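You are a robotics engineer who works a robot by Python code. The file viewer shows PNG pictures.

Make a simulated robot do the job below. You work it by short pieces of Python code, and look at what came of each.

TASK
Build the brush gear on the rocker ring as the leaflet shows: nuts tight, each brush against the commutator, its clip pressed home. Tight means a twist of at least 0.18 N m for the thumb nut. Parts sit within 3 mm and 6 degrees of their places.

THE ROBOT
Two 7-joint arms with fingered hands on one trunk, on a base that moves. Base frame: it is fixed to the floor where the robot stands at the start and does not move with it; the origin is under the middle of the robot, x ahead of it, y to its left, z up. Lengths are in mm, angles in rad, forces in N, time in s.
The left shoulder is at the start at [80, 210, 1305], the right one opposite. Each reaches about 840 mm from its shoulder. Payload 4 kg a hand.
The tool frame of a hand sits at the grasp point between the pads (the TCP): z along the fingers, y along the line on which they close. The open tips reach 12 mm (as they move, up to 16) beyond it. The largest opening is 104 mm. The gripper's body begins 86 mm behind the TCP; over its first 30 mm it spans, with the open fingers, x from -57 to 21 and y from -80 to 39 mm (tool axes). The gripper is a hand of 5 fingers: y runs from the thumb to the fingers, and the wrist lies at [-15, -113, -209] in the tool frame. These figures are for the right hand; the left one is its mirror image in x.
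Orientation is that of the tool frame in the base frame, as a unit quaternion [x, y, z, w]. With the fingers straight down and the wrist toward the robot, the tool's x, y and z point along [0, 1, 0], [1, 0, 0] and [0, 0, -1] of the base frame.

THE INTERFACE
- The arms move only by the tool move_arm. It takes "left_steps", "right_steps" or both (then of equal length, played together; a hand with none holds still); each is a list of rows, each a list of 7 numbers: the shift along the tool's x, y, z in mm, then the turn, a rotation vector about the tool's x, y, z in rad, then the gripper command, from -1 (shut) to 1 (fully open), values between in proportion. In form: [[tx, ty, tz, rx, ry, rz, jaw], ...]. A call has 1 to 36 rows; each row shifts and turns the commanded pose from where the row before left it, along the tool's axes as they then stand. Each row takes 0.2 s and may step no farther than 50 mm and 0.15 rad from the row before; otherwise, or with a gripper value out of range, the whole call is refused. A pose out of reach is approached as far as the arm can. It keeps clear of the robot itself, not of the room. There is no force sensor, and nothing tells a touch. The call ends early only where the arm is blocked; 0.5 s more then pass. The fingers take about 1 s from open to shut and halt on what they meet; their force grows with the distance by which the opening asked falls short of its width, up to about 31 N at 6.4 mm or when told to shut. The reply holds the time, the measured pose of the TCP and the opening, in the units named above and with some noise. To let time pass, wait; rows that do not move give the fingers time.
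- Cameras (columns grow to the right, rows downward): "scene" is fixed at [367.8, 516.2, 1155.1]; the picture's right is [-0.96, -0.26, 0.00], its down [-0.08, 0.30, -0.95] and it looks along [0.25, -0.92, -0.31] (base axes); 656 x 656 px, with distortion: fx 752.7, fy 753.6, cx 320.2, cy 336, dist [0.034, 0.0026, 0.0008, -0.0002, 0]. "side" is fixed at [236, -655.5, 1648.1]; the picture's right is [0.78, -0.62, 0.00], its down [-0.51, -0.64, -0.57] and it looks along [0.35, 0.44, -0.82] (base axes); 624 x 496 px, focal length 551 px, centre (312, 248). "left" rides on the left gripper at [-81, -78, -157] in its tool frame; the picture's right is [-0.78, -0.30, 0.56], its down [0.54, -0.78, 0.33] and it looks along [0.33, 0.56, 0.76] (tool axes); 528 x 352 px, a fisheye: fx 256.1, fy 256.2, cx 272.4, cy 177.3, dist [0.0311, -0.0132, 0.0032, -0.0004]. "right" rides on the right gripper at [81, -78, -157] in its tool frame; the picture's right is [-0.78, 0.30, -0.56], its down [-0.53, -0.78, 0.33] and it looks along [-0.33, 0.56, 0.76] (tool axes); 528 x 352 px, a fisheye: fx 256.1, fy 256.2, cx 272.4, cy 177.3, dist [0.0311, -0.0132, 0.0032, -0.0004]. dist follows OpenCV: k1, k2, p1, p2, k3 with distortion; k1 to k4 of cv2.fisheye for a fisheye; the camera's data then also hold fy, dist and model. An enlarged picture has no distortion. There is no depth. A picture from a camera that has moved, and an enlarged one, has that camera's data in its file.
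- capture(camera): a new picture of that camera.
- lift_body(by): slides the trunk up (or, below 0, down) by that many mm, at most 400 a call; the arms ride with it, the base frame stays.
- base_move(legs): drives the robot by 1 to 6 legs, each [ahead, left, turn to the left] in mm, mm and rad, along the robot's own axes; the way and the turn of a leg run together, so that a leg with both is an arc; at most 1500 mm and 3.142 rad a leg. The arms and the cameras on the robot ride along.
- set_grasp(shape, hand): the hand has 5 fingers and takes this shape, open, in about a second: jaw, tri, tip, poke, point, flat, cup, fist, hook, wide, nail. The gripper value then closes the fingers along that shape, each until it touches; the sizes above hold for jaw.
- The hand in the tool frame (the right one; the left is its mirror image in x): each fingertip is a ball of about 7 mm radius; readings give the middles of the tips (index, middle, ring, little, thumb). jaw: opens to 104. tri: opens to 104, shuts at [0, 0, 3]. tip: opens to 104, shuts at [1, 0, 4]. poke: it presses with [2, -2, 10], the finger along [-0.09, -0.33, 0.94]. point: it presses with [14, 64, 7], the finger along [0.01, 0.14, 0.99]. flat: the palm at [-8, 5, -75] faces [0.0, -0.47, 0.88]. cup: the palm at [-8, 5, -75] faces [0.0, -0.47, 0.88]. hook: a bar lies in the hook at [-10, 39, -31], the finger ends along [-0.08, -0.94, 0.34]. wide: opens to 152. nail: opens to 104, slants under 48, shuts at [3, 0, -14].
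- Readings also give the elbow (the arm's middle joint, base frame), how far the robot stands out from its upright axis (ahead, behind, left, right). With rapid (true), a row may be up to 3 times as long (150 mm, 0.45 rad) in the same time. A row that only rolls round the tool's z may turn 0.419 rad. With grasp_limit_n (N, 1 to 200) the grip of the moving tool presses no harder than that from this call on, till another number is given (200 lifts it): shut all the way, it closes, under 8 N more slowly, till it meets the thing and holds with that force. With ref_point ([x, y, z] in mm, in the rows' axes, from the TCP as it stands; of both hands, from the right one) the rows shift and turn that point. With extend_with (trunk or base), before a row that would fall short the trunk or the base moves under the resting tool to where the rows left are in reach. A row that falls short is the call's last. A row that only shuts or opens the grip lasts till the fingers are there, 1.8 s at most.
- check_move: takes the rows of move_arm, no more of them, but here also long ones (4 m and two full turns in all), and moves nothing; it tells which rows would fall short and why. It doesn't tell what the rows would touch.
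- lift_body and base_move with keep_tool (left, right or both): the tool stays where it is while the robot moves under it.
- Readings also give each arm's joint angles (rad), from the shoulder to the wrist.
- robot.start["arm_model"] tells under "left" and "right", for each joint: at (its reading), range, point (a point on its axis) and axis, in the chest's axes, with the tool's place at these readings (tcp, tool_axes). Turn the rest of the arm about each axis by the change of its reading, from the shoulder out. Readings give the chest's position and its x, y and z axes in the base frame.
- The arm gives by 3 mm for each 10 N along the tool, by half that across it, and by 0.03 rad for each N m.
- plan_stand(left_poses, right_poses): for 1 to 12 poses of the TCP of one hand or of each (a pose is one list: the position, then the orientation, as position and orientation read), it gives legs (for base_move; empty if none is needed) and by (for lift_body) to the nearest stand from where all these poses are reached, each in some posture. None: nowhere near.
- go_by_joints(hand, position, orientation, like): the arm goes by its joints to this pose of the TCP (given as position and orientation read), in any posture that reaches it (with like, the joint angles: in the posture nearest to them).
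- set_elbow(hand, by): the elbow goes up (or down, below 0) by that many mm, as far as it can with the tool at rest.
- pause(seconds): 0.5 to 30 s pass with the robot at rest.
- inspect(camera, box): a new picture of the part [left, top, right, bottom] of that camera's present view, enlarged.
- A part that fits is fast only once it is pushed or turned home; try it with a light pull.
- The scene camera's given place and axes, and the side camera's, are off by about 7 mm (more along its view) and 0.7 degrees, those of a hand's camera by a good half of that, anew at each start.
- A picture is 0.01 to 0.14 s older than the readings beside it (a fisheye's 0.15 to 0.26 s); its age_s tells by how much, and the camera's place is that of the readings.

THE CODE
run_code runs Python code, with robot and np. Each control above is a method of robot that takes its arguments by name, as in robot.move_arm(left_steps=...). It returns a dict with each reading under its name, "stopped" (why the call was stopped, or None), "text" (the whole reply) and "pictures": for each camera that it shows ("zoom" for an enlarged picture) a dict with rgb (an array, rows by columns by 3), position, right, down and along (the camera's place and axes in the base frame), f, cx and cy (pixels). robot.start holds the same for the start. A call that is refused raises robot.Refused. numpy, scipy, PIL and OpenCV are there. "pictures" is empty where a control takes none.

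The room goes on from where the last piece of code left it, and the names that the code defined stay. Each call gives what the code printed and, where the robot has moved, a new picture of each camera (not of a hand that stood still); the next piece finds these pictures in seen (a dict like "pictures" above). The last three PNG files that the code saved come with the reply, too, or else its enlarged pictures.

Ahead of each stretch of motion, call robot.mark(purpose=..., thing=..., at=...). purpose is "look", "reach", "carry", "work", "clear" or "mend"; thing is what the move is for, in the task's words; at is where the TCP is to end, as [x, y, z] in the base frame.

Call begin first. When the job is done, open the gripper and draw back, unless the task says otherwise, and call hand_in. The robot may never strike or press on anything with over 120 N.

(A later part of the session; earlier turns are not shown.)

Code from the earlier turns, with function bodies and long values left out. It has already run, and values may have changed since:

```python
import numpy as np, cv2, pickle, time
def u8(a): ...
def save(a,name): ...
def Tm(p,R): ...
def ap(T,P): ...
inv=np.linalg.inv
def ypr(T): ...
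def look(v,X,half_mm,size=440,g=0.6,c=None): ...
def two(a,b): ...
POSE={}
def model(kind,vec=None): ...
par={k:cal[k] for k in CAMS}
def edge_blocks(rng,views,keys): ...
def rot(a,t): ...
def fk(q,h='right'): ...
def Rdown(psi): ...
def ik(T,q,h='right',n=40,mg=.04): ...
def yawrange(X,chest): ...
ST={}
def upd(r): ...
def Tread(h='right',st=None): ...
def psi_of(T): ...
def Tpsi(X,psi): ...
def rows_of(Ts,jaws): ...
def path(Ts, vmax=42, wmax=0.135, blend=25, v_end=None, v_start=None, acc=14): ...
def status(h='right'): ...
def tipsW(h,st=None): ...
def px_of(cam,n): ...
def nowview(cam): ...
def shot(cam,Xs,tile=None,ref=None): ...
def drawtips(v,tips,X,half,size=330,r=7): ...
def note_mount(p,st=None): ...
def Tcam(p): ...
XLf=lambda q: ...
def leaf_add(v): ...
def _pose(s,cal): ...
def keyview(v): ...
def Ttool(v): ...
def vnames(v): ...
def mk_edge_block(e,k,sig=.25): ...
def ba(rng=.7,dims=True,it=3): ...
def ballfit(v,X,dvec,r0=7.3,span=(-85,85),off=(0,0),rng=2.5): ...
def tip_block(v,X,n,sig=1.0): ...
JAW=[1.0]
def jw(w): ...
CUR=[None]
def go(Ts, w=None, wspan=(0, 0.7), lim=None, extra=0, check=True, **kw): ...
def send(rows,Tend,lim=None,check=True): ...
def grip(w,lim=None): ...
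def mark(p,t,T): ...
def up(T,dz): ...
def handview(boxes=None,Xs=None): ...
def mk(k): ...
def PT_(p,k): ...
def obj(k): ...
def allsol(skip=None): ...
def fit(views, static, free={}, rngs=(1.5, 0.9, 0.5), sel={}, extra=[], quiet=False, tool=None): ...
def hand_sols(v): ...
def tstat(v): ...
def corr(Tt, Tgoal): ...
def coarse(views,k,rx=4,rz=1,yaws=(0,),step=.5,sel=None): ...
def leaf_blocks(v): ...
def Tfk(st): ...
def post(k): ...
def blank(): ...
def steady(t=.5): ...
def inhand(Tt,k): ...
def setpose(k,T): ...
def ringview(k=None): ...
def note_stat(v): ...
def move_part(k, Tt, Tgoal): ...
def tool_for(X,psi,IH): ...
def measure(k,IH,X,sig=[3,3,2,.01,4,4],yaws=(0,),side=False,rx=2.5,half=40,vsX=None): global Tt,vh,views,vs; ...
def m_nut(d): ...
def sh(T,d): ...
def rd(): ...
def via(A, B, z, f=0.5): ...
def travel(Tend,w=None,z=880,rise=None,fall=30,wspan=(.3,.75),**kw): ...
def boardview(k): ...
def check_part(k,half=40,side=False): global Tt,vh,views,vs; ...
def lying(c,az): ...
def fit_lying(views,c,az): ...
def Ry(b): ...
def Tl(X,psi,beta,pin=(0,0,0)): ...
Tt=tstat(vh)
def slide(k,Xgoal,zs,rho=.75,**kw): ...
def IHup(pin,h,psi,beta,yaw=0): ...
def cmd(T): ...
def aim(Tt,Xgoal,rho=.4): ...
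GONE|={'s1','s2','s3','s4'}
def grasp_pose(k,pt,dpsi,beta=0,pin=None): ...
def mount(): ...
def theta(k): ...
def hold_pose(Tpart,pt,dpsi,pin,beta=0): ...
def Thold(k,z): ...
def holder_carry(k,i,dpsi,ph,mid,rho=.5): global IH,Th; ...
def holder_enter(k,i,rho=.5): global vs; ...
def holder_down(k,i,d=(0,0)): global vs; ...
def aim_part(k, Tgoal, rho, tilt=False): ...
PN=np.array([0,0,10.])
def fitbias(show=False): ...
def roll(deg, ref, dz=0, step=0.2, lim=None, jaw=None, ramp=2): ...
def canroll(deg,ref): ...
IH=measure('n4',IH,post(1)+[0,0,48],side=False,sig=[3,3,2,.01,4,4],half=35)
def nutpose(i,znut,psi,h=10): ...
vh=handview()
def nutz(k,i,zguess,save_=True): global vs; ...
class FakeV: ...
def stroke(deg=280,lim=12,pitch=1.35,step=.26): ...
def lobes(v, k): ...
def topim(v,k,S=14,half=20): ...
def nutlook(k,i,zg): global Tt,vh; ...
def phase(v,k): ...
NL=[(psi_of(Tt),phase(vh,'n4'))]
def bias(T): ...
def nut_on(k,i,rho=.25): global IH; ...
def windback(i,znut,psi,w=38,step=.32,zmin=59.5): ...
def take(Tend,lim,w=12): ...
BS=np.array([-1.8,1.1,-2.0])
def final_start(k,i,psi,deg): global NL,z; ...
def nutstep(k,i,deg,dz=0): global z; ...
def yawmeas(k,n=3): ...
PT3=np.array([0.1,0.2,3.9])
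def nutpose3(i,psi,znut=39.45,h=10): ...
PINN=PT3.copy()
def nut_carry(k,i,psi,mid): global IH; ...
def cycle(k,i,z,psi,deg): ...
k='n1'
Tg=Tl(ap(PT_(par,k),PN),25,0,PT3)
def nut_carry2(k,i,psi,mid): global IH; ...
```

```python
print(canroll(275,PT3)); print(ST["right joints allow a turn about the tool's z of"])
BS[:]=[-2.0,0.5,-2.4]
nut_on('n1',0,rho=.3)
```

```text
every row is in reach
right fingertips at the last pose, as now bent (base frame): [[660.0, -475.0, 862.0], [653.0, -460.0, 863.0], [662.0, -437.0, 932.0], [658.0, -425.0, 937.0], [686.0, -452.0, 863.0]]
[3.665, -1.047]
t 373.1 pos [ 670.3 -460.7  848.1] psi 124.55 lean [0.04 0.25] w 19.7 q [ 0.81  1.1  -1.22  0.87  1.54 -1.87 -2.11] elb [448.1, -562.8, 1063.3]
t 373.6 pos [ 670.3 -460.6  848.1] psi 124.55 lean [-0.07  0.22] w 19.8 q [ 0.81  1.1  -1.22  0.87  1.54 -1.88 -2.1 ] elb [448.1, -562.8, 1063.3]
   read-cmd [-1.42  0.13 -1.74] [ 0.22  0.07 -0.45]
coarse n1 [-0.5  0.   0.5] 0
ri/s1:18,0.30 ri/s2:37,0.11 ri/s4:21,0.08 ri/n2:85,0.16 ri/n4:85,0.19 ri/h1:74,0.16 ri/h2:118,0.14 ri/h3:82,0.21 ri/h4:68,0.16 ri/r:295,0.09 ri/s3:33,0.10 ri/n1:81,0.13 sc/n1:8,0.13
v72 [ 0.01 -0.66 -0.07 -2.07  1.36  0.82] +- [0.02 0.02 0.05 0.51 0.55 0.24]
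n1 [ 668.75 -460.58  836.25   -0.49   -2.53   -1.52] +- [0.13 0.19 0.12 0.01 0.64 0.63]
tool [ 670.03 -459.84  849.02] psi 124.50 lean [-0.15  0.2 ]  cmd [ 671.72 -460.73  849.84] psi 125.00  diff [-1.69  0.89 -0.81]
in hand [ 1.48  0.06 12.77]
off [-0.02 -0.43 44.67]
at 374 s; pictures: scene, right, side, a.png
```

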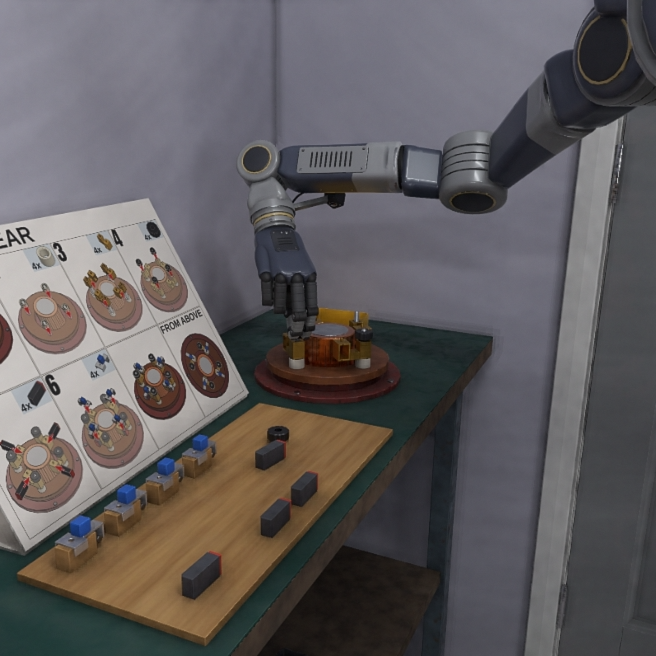

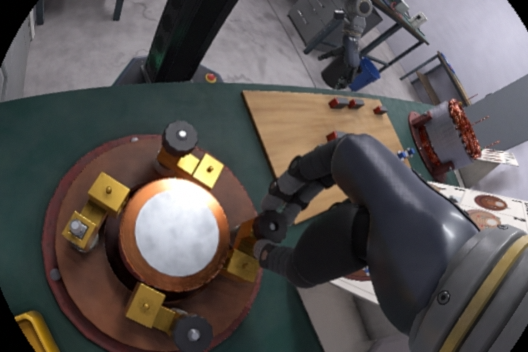

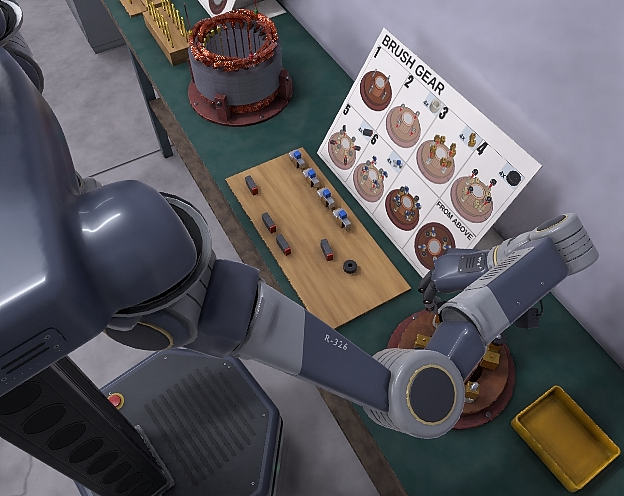

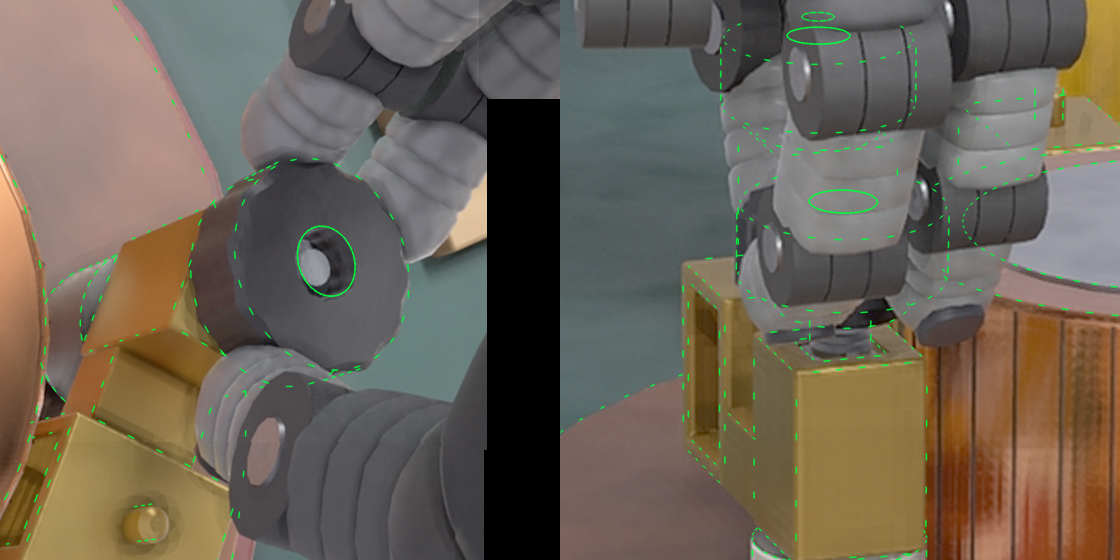

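```python
mark('work','thumb nut',CUR[0])
roll(275,[.8,.2],dz=.6,step=.26); print(ST['right_fingertips'])
z=nutz('n1',0,43.6)
```

```text
t 378.5 pos [ 669.1 -459.8  847.5] psi -150.83 lean [-0.06 -0.1 ] w 19.3 q [-0.35  0.94  0.95  1.   -1.28 -2.02  2.08] elb [491.3, -258.9, 1015.3]
   read-cmd [-1.62  0.43 -1.74] [-0.1   0.06 -0.83]
[[8.5, 16.3, 3.8], [-8.5, 14.7, 4.4], [-24.9, -3.7, -66.2], [-36.9, -5.9, -71.1], [0.6, -17.5, 3.2]]
nut z 43.37 60 [-0.05 -0.  ]
at 378 s; pictures: scene, right, side, a.png
```

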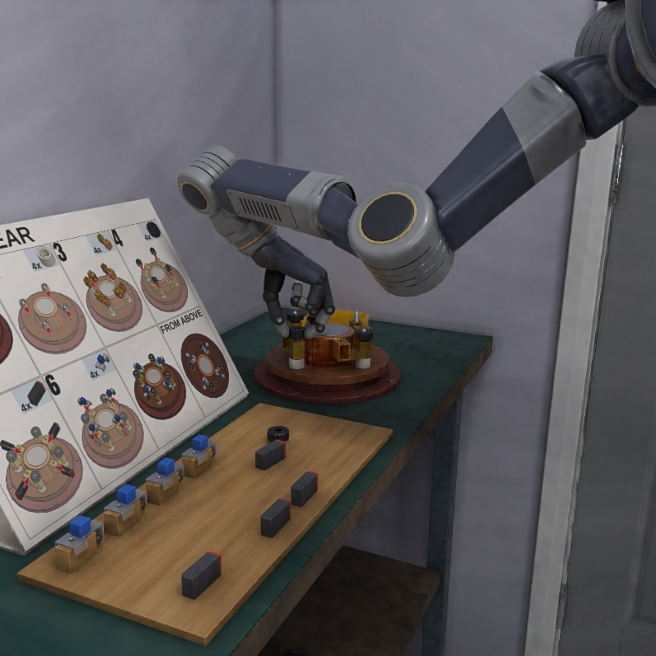

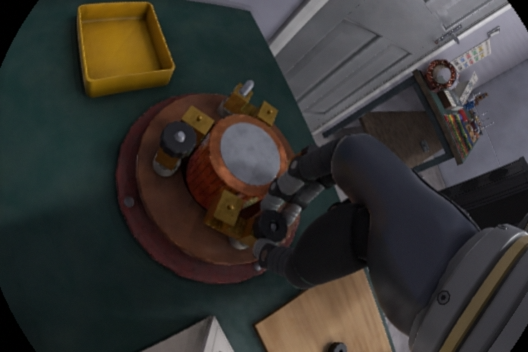

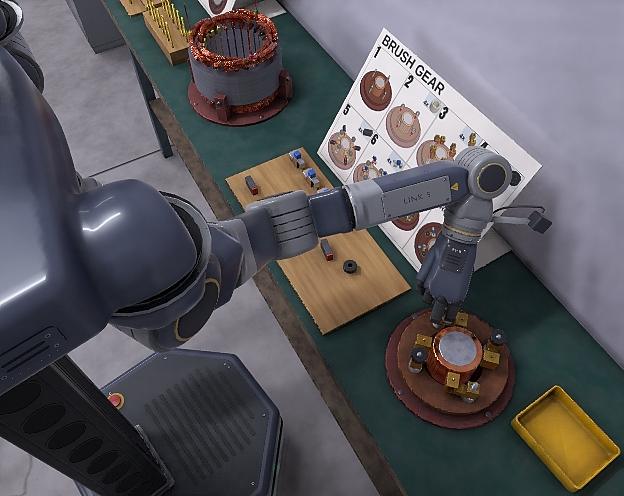

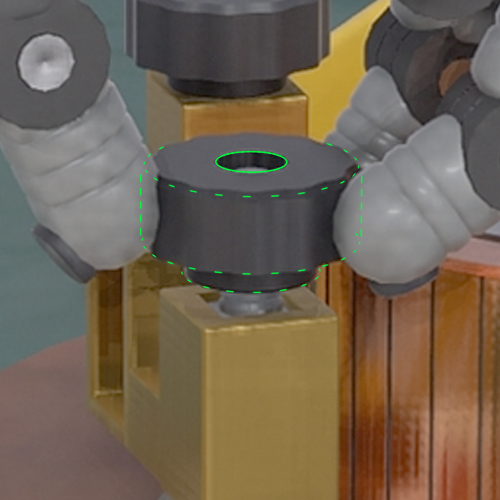

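```python
mark('work','thumb nut',CUR[0])
z=cycle('n1',0,z,125,275)
z=cycle('n1',0,z,125,275)
```

```text
t 383.7 pos [ 669.3 -461.4  851.5] psi 124.08 lean [-0.22 -0.07] w 38.5 q [ 0.74  0.99 -0.9   0.89  1.25 -2.01 -2.12] elb [444.1, -530.5, 1029.8]
t 385.4 pos [ 668.3 -460.2  849.4] psi 124.08 lean [-0.25  0.04] w 15.9 q [ 0.75  1.   -0.93  0.88  1.28 -2.   -2.11] elb [445.4, -533.8, 1030.3]
   read-cmd [-2.67  0.56 -2.16] [ 0.04  0.25 -0.92]
t 390.2 pos [ 667.6 -461.   848.2] psi -151.08 lean [-0.23 -0.39] w 16.3 q [-0.34  0.93  0.93  1.   -1.27 -2.02  2.08] elb [491.5, -263.8, 1014.5]
   read-cmd [-3.29 -0.53 -2.41] [-0.4   0.23 -1.08]
[9.7, 14.3, 4.9] [-10.6, 14.0, 3.6] [-0.4, -19.7, 3.8]
nut z 42.44 57 [-0.07 -0.01]
t 395.4 pos [ 669.1 -462.4  851.7] psi 124.08 lean [-0.25  0.04] w 36.9 q [ 0.73  0.98 -0.87  0.89  1.23 -2.02 -2.12] elb [447.3, -526.9, 1026.5]
t 397.4 pos [ 669.6 -461.1  847.7] psi 123.97 lean [-0.29  0.15] w 17.7 q [ 0.74  0.99 -0.91  0.87  1.26 -2.   -2.12] elb [444.5, -533.6, 1028.8]
   read-cmd [-1.37 -0.34 -2.93] [ 0.15  0.29 -1.03]
t 402.1 pos [ 668.6 -460.2  846.7] psi -151.18 lean [-0.17 -0.3 ] w 18.2 q [-0.34  0.93  0.94  1.   -1.26 -2.02  2.08] elb [493.0, -262.1, 1014.2]
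   read-cmd [-2.29  0.27 -2.98] [-0.3   0.17 -1.18]
[8.1, 14.9, 3.5] [-8.9, 14.9, 4.8] [-1.3, -18.0, 3.1]
nut z 41.45 57 [-0.07 -0.01]
at 402 s; pictures: scene, side, a.png
```

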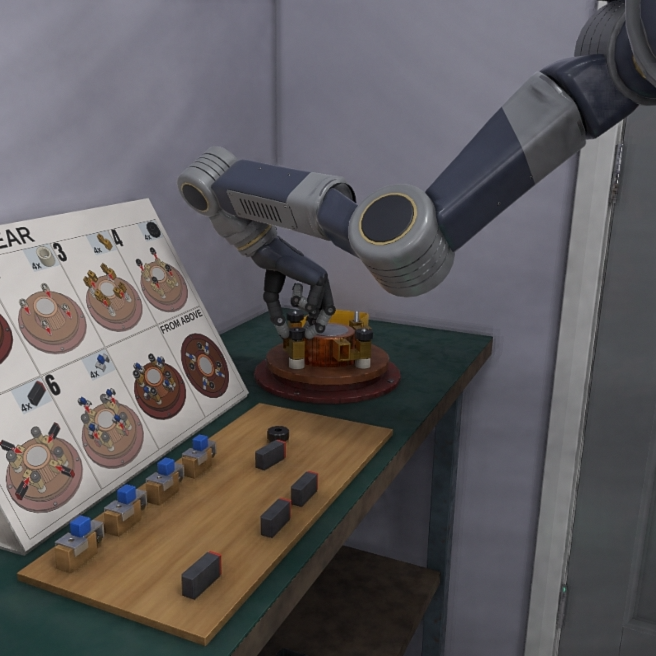

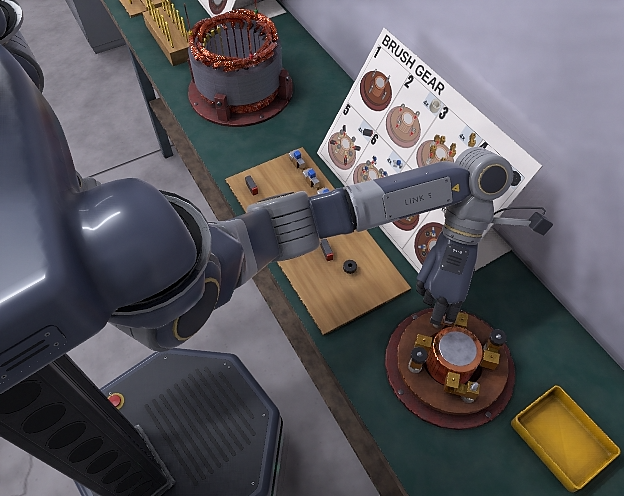

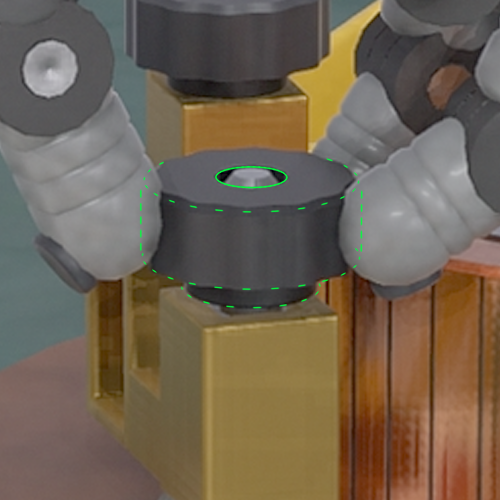

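```python
BS[:]=[-2.2,0.2,-3.0]
z=cycle('n1',0,z,125,275)
z=cycle('n1',0,z,125,min(275,(z-39.38)/1.25*360-30))
```

```text
t 407.4 pos [ 668.9 -460.3  851.3] psi 123.97 lean [-0.14  0.08] w 38.7 q [ 0.73  0.98 -0.87  0.88  1.23 -2.02 -2.12] elb [443.2, -528.2, 1025.1]
t 409.2 pos [ 668.6 -460.   847. ] psi 123.72 lean [-0.32  0.26] w 19.3 q [ 0.74  0.98 -0.9   0.88  1.25 -2.   -2.12] elb [443.6, -529.9, 1030.2]
   read-cmd [-2.57  0.46 -3.24] [ 0.26  0.32 -1.28]
t 413.9 pos [ 668.7 -459.4  845.6] psi -150.93 lean [-0.12 -0.2 ] w 18.0 q [-0.35  0.93  0.94  1.01 -1.26 -2.02  2.08] elb [489.6, -262.0, 1014.8]
   read-cmd [-2.39  0.77 -3.69] [-0.2   0.11 -0.93]
[8.9, 15.9, 4.0] [-8.4, 15.7, 3.6] [0.5, -19.0, 2.3]
nut z 40.45 56 [-0.02 -0.  ]
t 419.4 pos [ 668.1 -460.9  850.7] psi 123.83 lean [-0.43  0.23] w 37.0 q [ 0.73  0.98 -0.87  0.88  1.23 -2.02 -2.12] elb [445.1, -525.9, 1025.6]
t 421.2 pos [ 667.9 -461.1  845.1] psi 123.83 lean [-0.35  0.37] w 19.7 q [ 0.74  0.98 -0.91  0.87  1.26 -2.   -2.13] elb [444.2, -533.9, 1028.8]
   read-cmd [-3.27 -0.64 -4.14] [ 0.37  0.36 -1.17]
t 426.0 pos [ 668.1 -460.3  844.9] psi -151.08 lean [-0.41 -0.02] w 19.6 q [-0.34  0.93  0.93  0.99 -1.25 -2.02  2.09] elb [487.9, -264.5, 1016.4]
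   read-cmd [-2.99 -0.13 -3.38] [-0.03  0.41 -1.08]
[10.0, 15.3, 4.4] [-9.4, 16.3, 4.0] [0.2, -18.0, 2.2]
nut z 39.59 51 [-0.02 -0.  ]
at 426 s; pictures: scene, right, side, a.png
```

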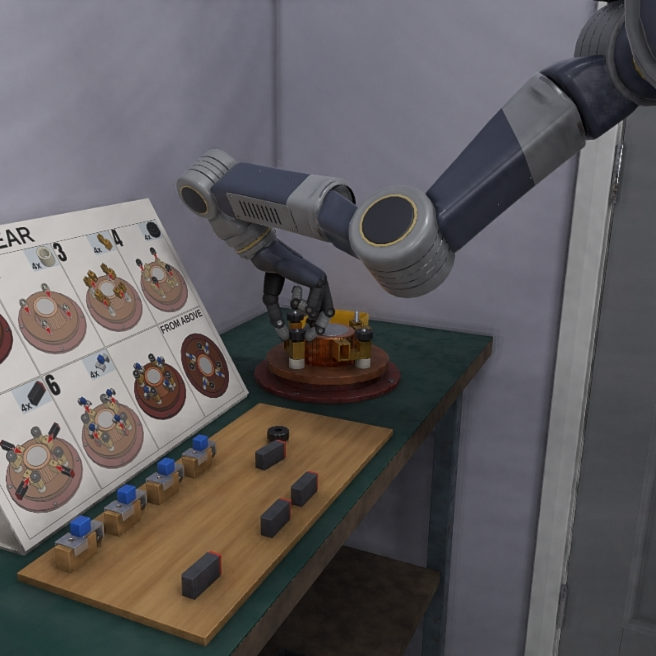

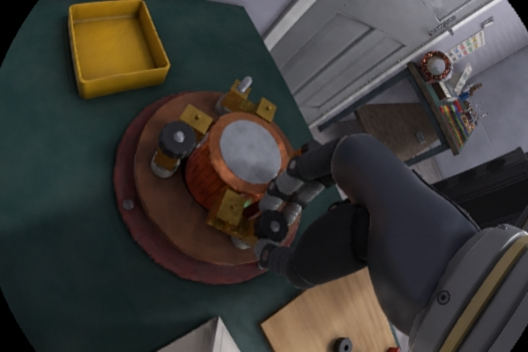

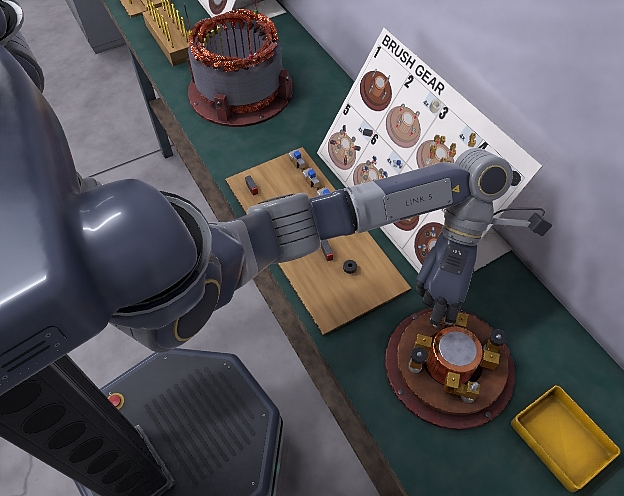

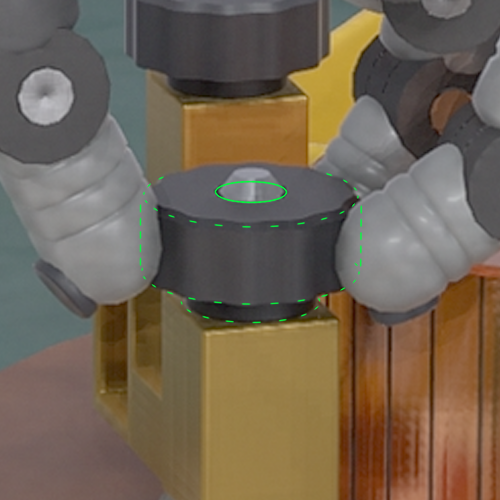

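```python
def final3(k,i,psi,deg):
    global z,NL,FREE
    Te=windback(i,z+.3,psi); send(rows_of([CUR[0],Te],[JAW[0]]),Te); 
    z=nutlook(k,i,z); FREE=psi_of(Tt)-psi_of(CUR[0]); p=phase(vh,k); NL=[(psi_of(Tt),p,0.)]; print('free lag %.2f'%FREE,p)
    grip(0,200)
    if deg: step3(k,i,deg,ref=PT3[:2],step=.16)
def step3(k,i,deg,ref=None,step=.12):
    global z
    if ref is None: ref=PT3[:2]
    roll(deg,ref,dz=0,step=step); z=nutlook(k,i,39.45); p=phase(vh,k); a=psi_of(Tt); h=(NL[-1][0]-a)%360
    lag=(h-(NL[-1][1][0]-p[0])+4)%30-4; NL.append((a,p,NL[-1][2]+lag))
    print('>>> hand %.1f slip %.1f total slip %.1f'%(h,lag,NL[-1][2]),p,'torque %.2f'%(np.radians(a-psi_of(CUR[0])-FREE)/.03),ST['right_fingertips'][:2],ST['right_fingertips'][4])
BS[:]=[-2.6,0.0,-3.3]
final3('n1',0,105,55)
```

```text
t 431.1 pos [ 669.4 -461.4  849.3] psi 104.01 lean [-0.36  0.07] w 39.5 q [ 0.71  0.82 -0.53  1.02  1.   -2.02 -1.88] elb [427.6, -500.1, 990.2]
t 431.5 pos [ 668.6 -460.9  843.4] psi 103.78 lean [-0.24  0.09] w 39.5 q [ 0.73  0.82 -0.57  1.01  1.03 -1.99 -1.87] elb [422.1, -503.2, 989.0]
t 432.0 pos [ 668.8 -460.6  843.8] psi 103.78 lean [-0.24  0.09] w 39.5 q [ 0.73  0.82 -0.57  1.01  1.03 -1.99 -1.87] elb [422.1, -503.2, 989.0]
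Traceback (most recent call last):
  File "code120", line 4, in final3
    z=nutlook(k,i,z); FREE=psi_of(Tt)-psi_of(CUR[0]); p=phase(vh,k); NL=[(psi_of(Tt),p,0.)]; print('free lag %.2f'%FREE,p)
  File "code88", line 15, in nutlook
    steady(); z=nutz(k,i,zg,False); vh=ringview(k); fit([vh],[j for j in POSE if j!=k],{},rngs=(2.5,1.2,.6),quiet=True); fit([vh],list(POSE),{},rngs=(.5,),quiet=True); Tt=tstat(vh)
                ~~~~^^^^^^^^^^^^^^
  File "code85", line 10, in nutz
    p0=par[k].copy(); solve(par,[(lambda p:eres(e,m,PT_(p,k),p)/.2,[k],1.),(lambda p:(p[k]-np.r_[post(i)[:2],p0[2],0,0,0])/[.2,.1,5,.01,.3,.3],[k],None)],[k],3)
                      ~~~~~^^^^^^^^^^^^^^^^^^^^^^^^^^^^^^^^^^^^^^^^^^^^^^^^^^^^^^^^^^^^^^^^^^^^^^^^^^^^^^^^^^^^^^^^^^^^^^^^^^^^^^^^^^^^^^^^^^^^^^^^^^^^^^^^^^^^^
  File "code85", line 10, in <lambda>
    p0=par[k].copy(); solve(par,[(lambda p:eres(e,m,PT_(p,k),p)/.2,[k],1.),(lambda p:(p[k]-np.r_[post(i)[:2],p0[2],0,0,0])/[.2,.1,5,.01,.3,.3],[k],None)],[k],3)
                                           ~~~~^^^^^^^^^^^^^^^^
TypeError: 'NoneType' object is not subscriptable
at 432 s; pictures: scene, right, side, 1340_zoom.png
```

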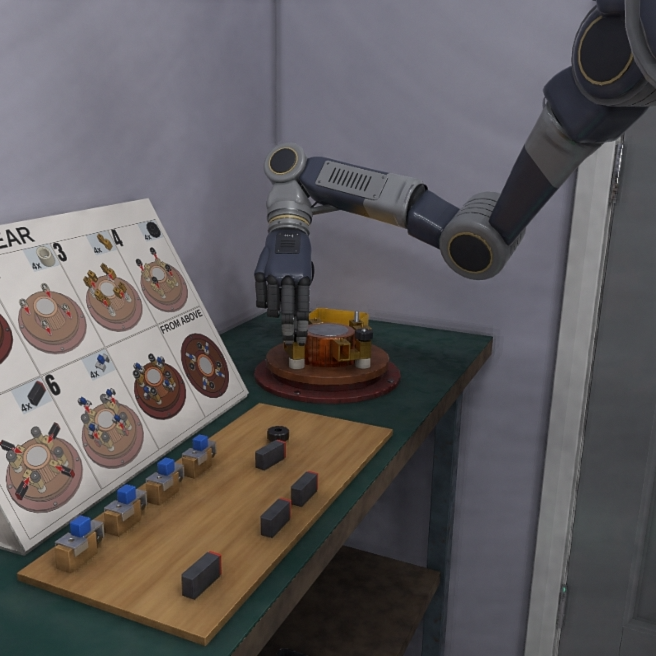

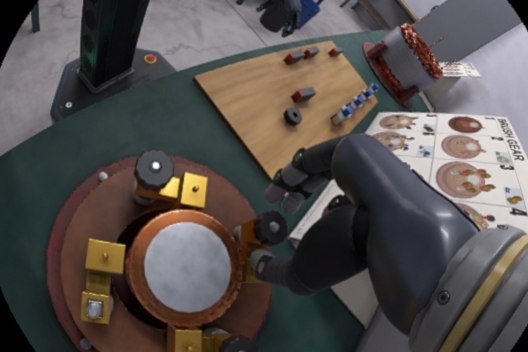

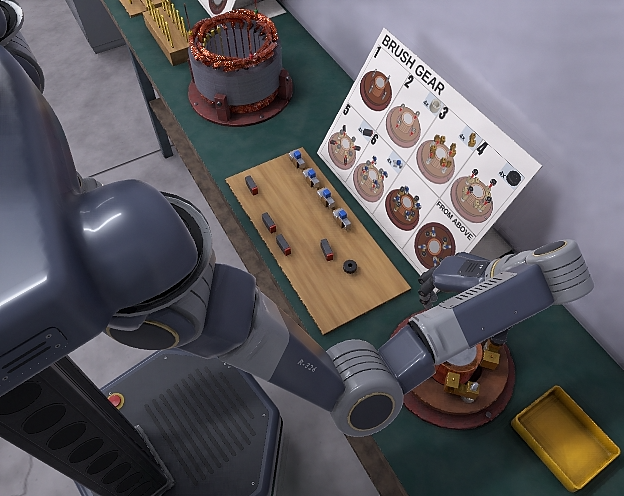

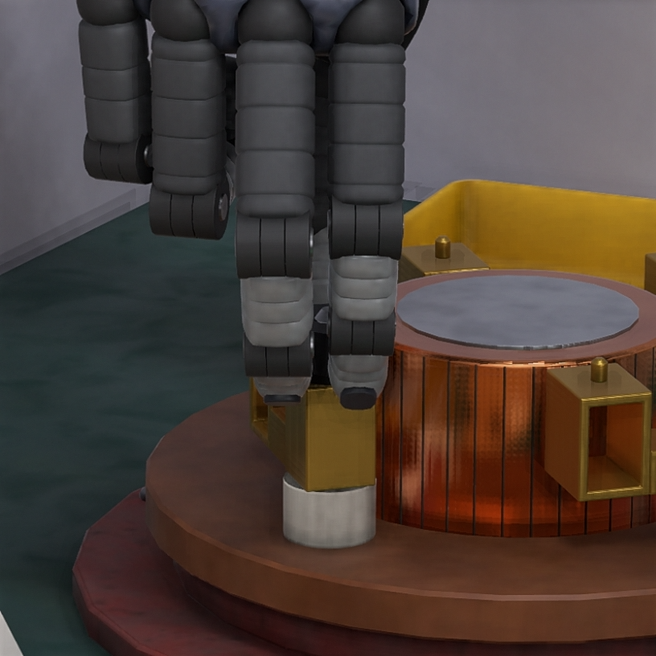

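```python
def nutlook(k,i,zg):
    global vh,Tt
    steady(); par[k][:]=[*(post(i)+[0,0,zg]),0,0,0]; vh=ringview(k); fit([vh],[j for j in POSE if j!=k],{},rngs=(2.5,1.2,.6),quiet=True); fit([vh],list(POSE),{},rngs=(.5,),quiet=True); Tt=tstat(vh)
    print('nut in hand',ap(inv(Tt),par[k][:3]))
    return zg
def nutlook0(k,i,zg):
    global vh,Tt
    par[k][:]=[*(post(i)+[0,0,zg]),0,0,0]; vh=ringview(k); fit([vh],[j for j in POSE if j!=k],{},rngs=(2.5,1.2,.6),quiet=True); fit([vh],list(POSE),{},rngs=(.5,),quiet=True); Tt=tstat(vh)
    print('nut in hand',ap(inv(Tt),par[k][:3]))
def step3(k,i,deg,ref=None,step=.12):
    if ref is None: ref=PT3[:2]
    roll(deg,ref,dz=0,step=step); nutlook0(k,i,39.45); p=phase(vh,k); a=psi_of(Tt); h=(NL[-1][0]-a)%360
    lag=(h-(NL[-1][1][0]-p[0])+4)%30-4; NL.append((a,p,NL[-1][2]+lag))
    print('>>> hand %.1f slip %.1f total slip %.1f'%(h,lag,NL[-1][2]),p,'torque %.2f'%(np.radians(a-psi_of(CUR[0])-FREE)/.03),ST['right_fingertips'][:2],ST['right_fingertips'][4])
nutlook0('n1',0,39.55); FREE=psi_of(Tt)-psi_of(CUR[0]); p=phase(vh,'n1'); NL=[(psi_of(Tt),p,0.)]; print('free lag %.2f'%FREE,p)
mark('work','thumb nut',CUR[0])
grip(0,200); step3('n1',0,58,step=.18)
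save(u8(look(vh,post(0)+[0,0,48],40,500)[0]),'a.png')
```

```text
tool [ 669.59 -460.47  844.38] psi 103.80 lean [-0.35  0.19]  cmd [ 671.52 -460.32  848.68] psi 105.00  diff [-1.92 -0.15 -4.31]
nut in hand [ 0.66  0.44 13.24]
free lag -1.20 (13.111375875457236, 0.26, 342)
t 433.3 pos [ 669.9 -459.9  842.7] psi 103.78 lean [-0.24  0.09] w 21.3 q [ 0.73  0.82 -0.57  1.01  1.03 -1.99 -1.87] elb [424.7, -499.9, 988.7]
tips [[9.7, 15.5, 4.2], [-8.9, 14.2, 1.9], [-25.1, -7.4, -57.0], [-35.8, -8.2, -63.5], [0.6, -18.5, 1.5]]
t 435.2 pos [ 670.9 -463.4  843.8] psi 45.95 lean [0.19 0.17] w 15.0 q [ 0.9   0.47 -0.48  1.52  0.82 -1.64 -1.05] elb [344.2, -456.6, 931.6]
   read-cmd [-0.41 -3.03 -4.88] [ 0.17 -0.19 -1.05]
tool [ 669.62 -461.75  844.27] psi 46.28 lean [-0.03  0.28]  cmd [ 671.31 -460.37  848.68] psi 47.00  diff [-1.69 -1.38 -4.42]
nut in hand [ 1.67  0.53 13.23]
>>> hand 57.5 slip 6.4 total slip 6.4 (22.015953909183743, 0.25, 314) torque 0.28 [[9.9, 16.4, 4.5], [-8.7, 12.8, 3.2]] [-0.3, -17.7, 1.9]
at 435 s; pictures: scene, right, side, a.png
```

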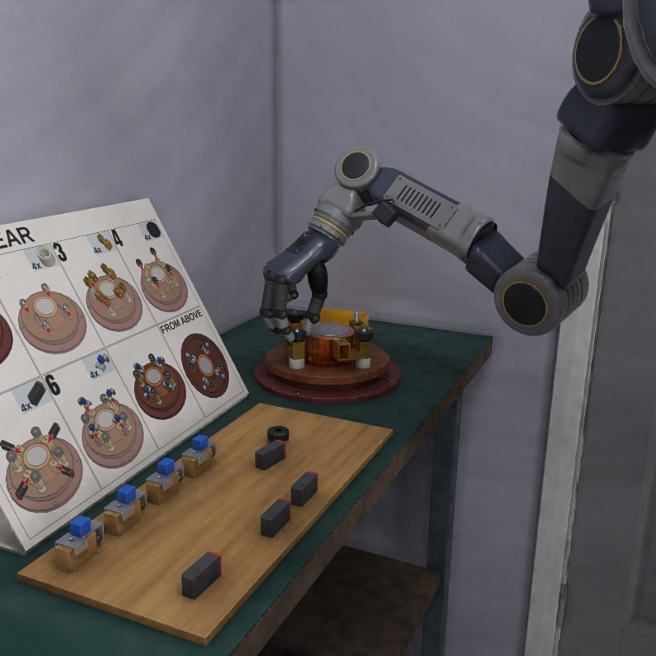

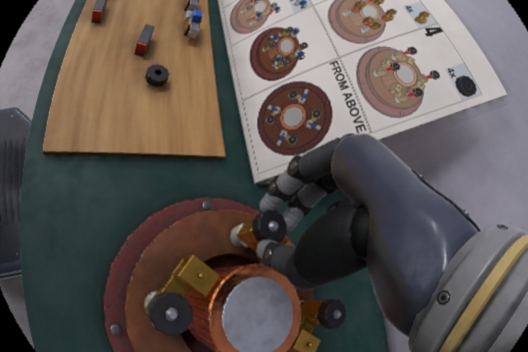

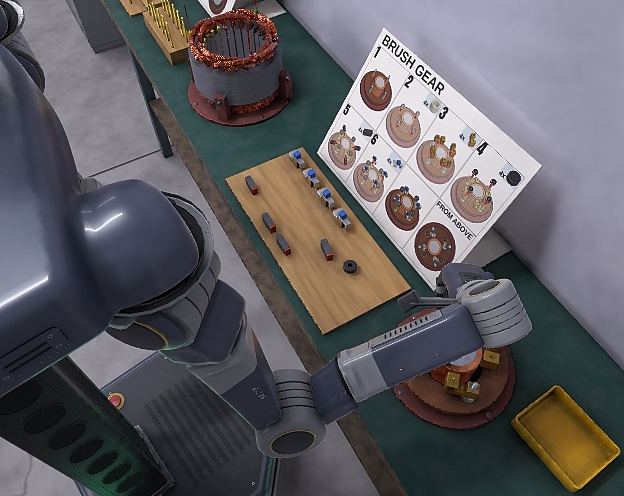

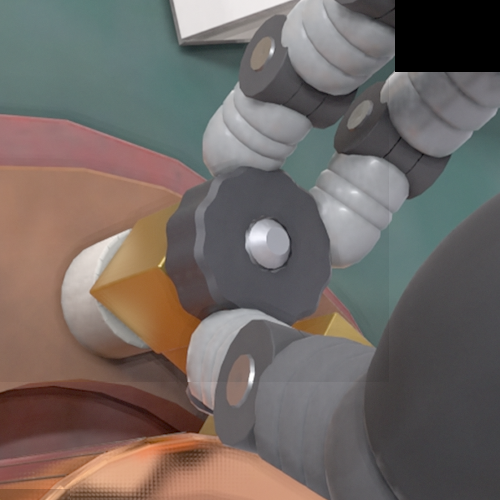

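```python
def step3(k,i,deg,ref=None,step=.12):
    if ref is None: ref=PT3[:2]
    roll(deg,ref,dz=0,step=step); nutlook(k,i,39.45); p=phase(vh,k); a=psi_of(Tt); h=(NL[-1][0]-a)%360
    lag=(h-(NL[-1][1][0]-p[0])+4)%30-4; NL.append((a,p,NL[-1][2]+lag))
    print('>>> hand %.1f slip %.1f total slip %.1f'%(h,lag,NL[-1][2]),p,'torque %.2f'%(np.radians(a-psi_of(CUR[0])-FREE)/.03),ST['right_fingertips'][:2],ST['right_fingertips'][4])
step3('n1',0,18,ref=[.6,.3])
save(u8(look(vh,post(0)+[0,0,48],40,500)[0]),'a.png')
```

```text
t 436.5 pos [ 669.4 -462.4  843.9] psi 27.74 lean [-0.06 -0.1 ] w 16.3 q [ 0.89  0.36 -0.47  1.66  0.65 -1.53 -0.78] elb [327.5, -429.4, 917.7]
   read-cmd [-1.7  -1.99 -4.78] [-0.1   0.06 -1.26]
t 437.0 pos [ 669.5 -462.7  843.9] psi 27.90 lean [ 0.04 -0.16] w 15.6 q [ 0.89  0.36 -0.47  1.66  0.65 -1.53 -0.78] elb [327.5, -429.4, 917.7]
tool [ 669.23 -462.65  844.24] psi 27.83 lean [-0.19 -0.13]  cmd [ 671.1  -460.41  848.68] psi 29.00  diff [-1.87 -2.24 -4.45]
nut in hand [ 2.43  0.81 13.19]
>>> hand 18.4 slip -1.0 total slip 5.4 (2.5296463045750857, 0.27, 306) torque 0.02 [[7.5, 15.6, 4.8], [-9.8, 13.1, 3.3]] [-0.3, -17.4, 2.2]
at 437 s; pictures: scene, right, side, a.png
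```

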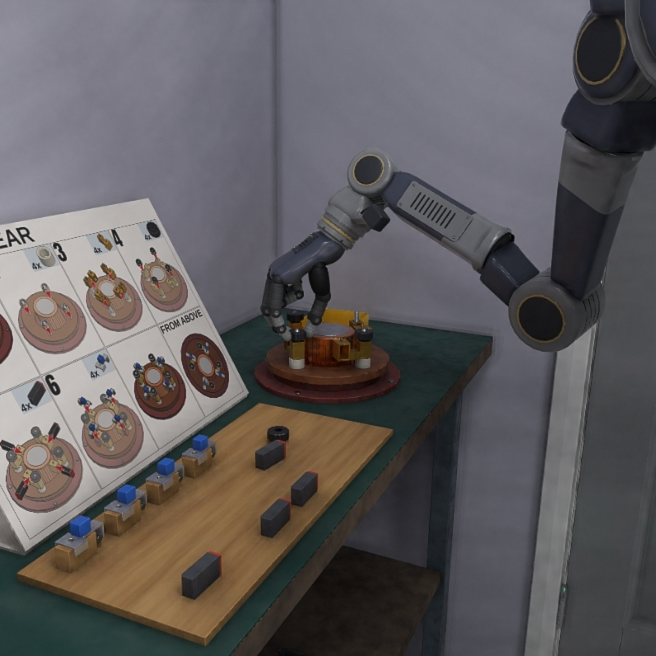

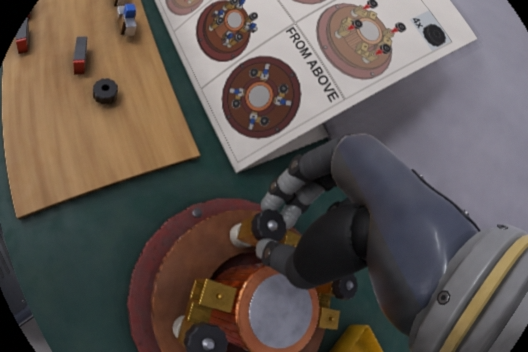

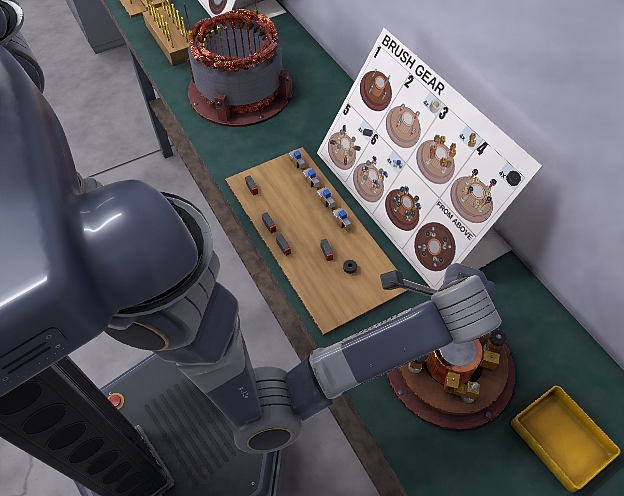

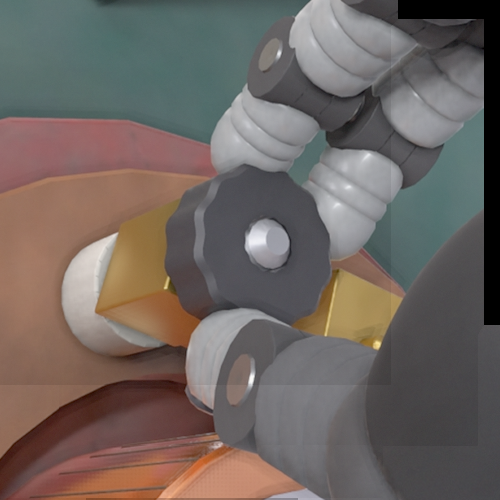

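```python
def step3(k,i,deg,step=.13,gain=.8):
    c=ap(inv(Tt),post(i)+[0,0,50]); d=Tt[:3,:3]@np.r_[(c[:2]-[0,.4])*gain,0]; d[2]=0
    T=sh(CUR[0]@Tm([0,.4,0],rot([0,0,1],np.radians(deg)))@Tm([0,-.4,0],np.eye(3)),d)
    go([T],wmax=step); nutlook(k,i,39.45); p=phase(vh,k); a=psi_of(Tt); h=(NL[-1][0]-a)%360
    lag=(h-(NL[-1][1][0]-p[0])+4)%30-4; NL.append((a,p,NL[-1][2]+lag))
    print('>>> hand %.1f slip %.1f total slip %.1f'%(h,lag,NL[-1][2]),p,'torque %.2f'%(np.radians(a-psi_of(CUR[0])-FREE)/.03),ST['right_fingertips'][:2],ST['right_fingertips'][4])
    save(u8(look(vh,post(i)+[0,0,48],40,500)[0]),'a.png')
step3('n1',0,22)
```

```text
t 438.5 pos [ 668.6 -461.8  844. ] psi 6.08 lean [-0.24 -0.09] w 15.6 q [ 0.83  0.24 -0.46  1.79  0.38 -1.41 -0.4 ] elb [306.1, -404.8, 907.8]
t 439.0 pos [ 668.6 -461.9  844. ] psi 6.08 lean [-0.15 -0.17] w 15.7 q [ 0.83  0.24 -0.46  1.79  0.38 -1.41 -0.4 ] elb [306.1, -404.8, 907.8]
tool [ 668.31 -461.42  844.3 ] psi 6.13 lean [-0.36 -0.08]  cmd [ 670.41 -458.42  848.68] psi 7.00  diff [-2.1  -3.   -4.39]
nut in hand [ 1.21  0.68 13.25]
>>> hand 21.7 slip 7.7 total slip 13.1 (18.4934771276479, 0.28, 290) torque 0.19 [[8.0, 15.8, 2.4], [-10.4, 14.4, 4.4]] [-0.1, -17.2, 2.0]
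at 439 s; pictures: scene, right, side, a.png
```

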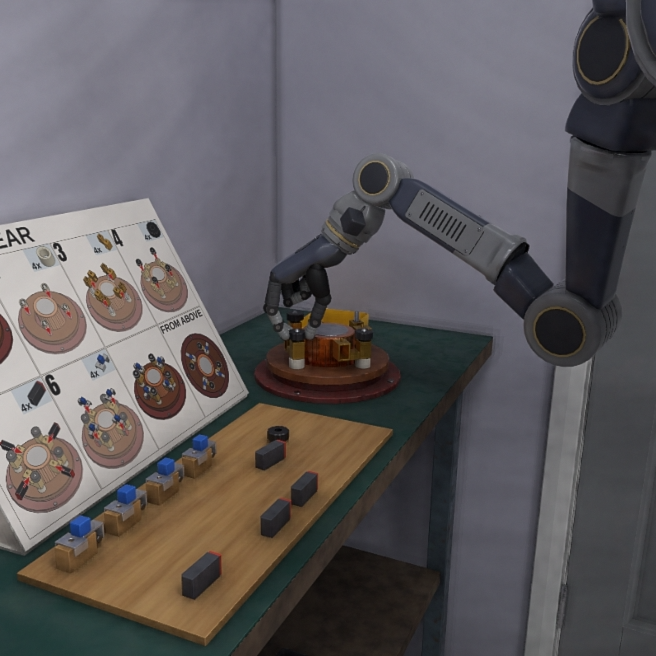

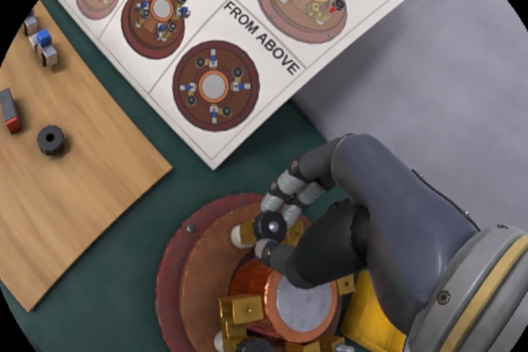

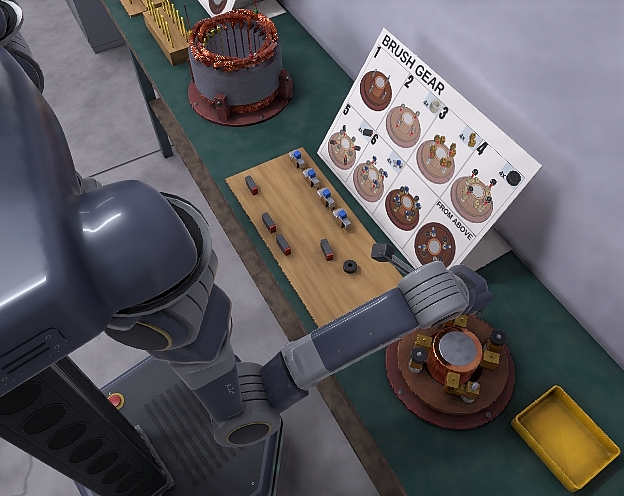

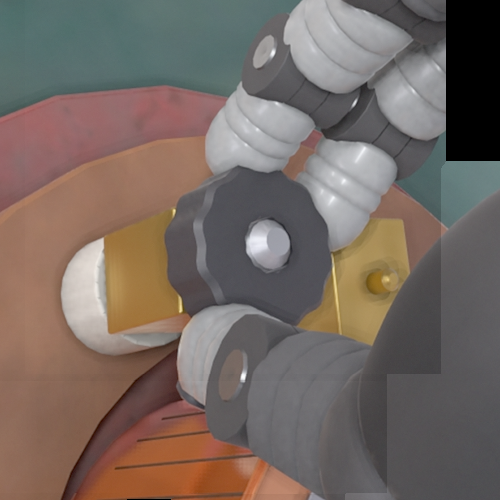

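```python
step3('n1',0,16,gain=.4)
```

```text
t 440.5 pos [ 668.9 -460.4  843.5] psi -9.82 lean [0.09 0.07] w 15.5 q [ 0.76  0.19 -0.47  1.85  0.15 -1.37 -0.08] elb [297.3, -390.5, 906.6]
t 441.0 pos [ 668.8 -460.2  843.5] psi -9.82 lean [-0.07  0.09] w 15.5 q [ 0.76  0.19 -0.47  1.85  0.15 -1.37 -0.08] elb [297.3, -390.5, 906.6]
tool [ 668.33 -460.44  844.47] psi -9.84 lean [-0.11 -0.06]  cmd [ 670.44 -457.82  848.68] psi -9.00  diff [-2.12 -2.62 -4.21]
nut in hand [ 0.37  0.41 13.43]
>>> hand 16.0 slip 12.8 total slip 25.9 (15.341207379056925, 0.29, 275) torque 0.21 [[9.0, 15.4, 3.5], [-7.7, 16.2, 4.2]] [-3.0, -17.7, 1.6]
at 441 s; pictures: scene, right, side, a.png
```

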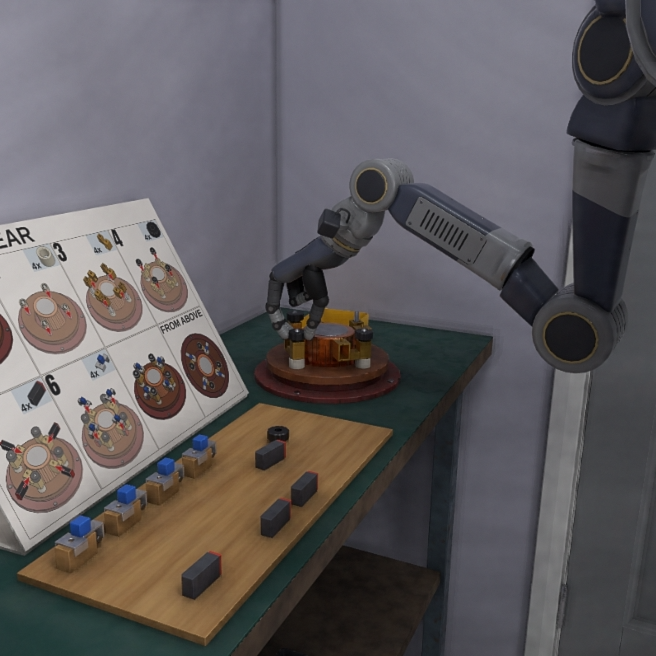

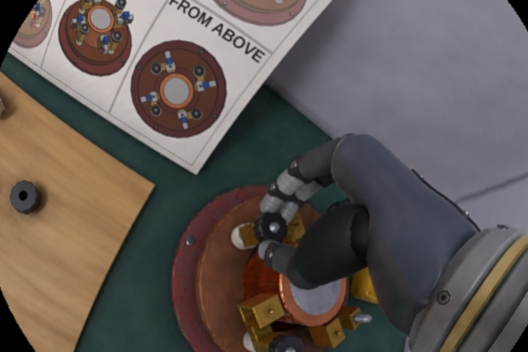

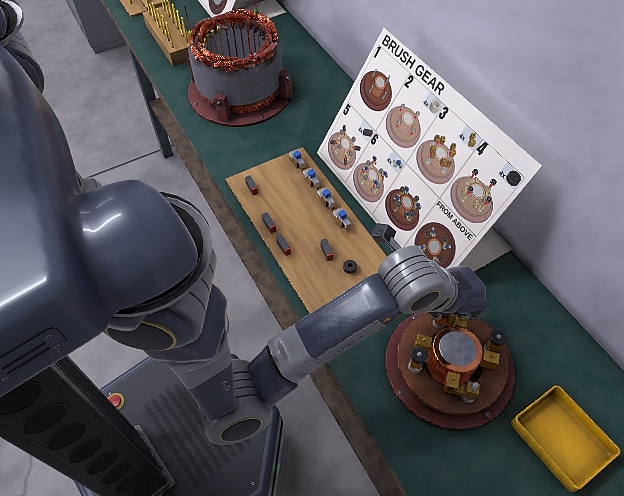

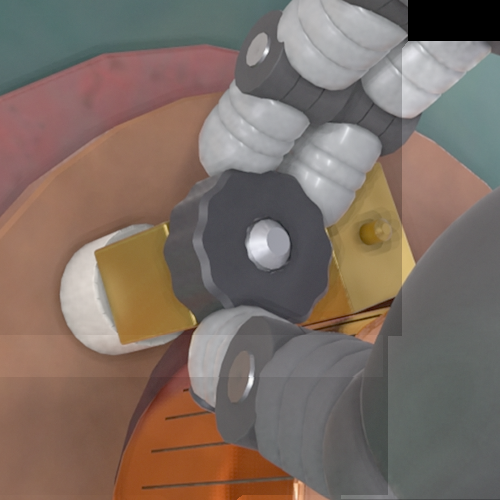

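```python
a0=psi_of(Tt); P0=Tt[:3,3].copy()
upd(robot.pause(seconds=1.0)); nutlook0('n1',0,39.45); print(psi_of(Tt)-a0, Tt[:3,3]-P0, phase(vh,'n1'), ST['right_fingertips'])
```

```text
tool [ 668.19 -459.96  844.49] psi -9.68 lean [-0.12 -0.05]  cmd [ 670.44 -457.82  848.68] psi -9.00  diff [-2.25 -2.14 -4.2 ]
nut in hand [-0.08  0.63 13.45]
0.15833015149351048 [-0.13  0.48  0.02] (15.721125506066443, 0.23, 274) [[9.0, 15.4, 3.5], [-9.5, 14.6, 2.8], [-25.5, -3.4, -64.9], [-37.5, -6.2, -70.0], [-3.0, -17.7, 1.6]]
at 442 s; pictures: scene, side, 1409_zoom.png, 1410_zoom.png, 1411_zoom.png
```

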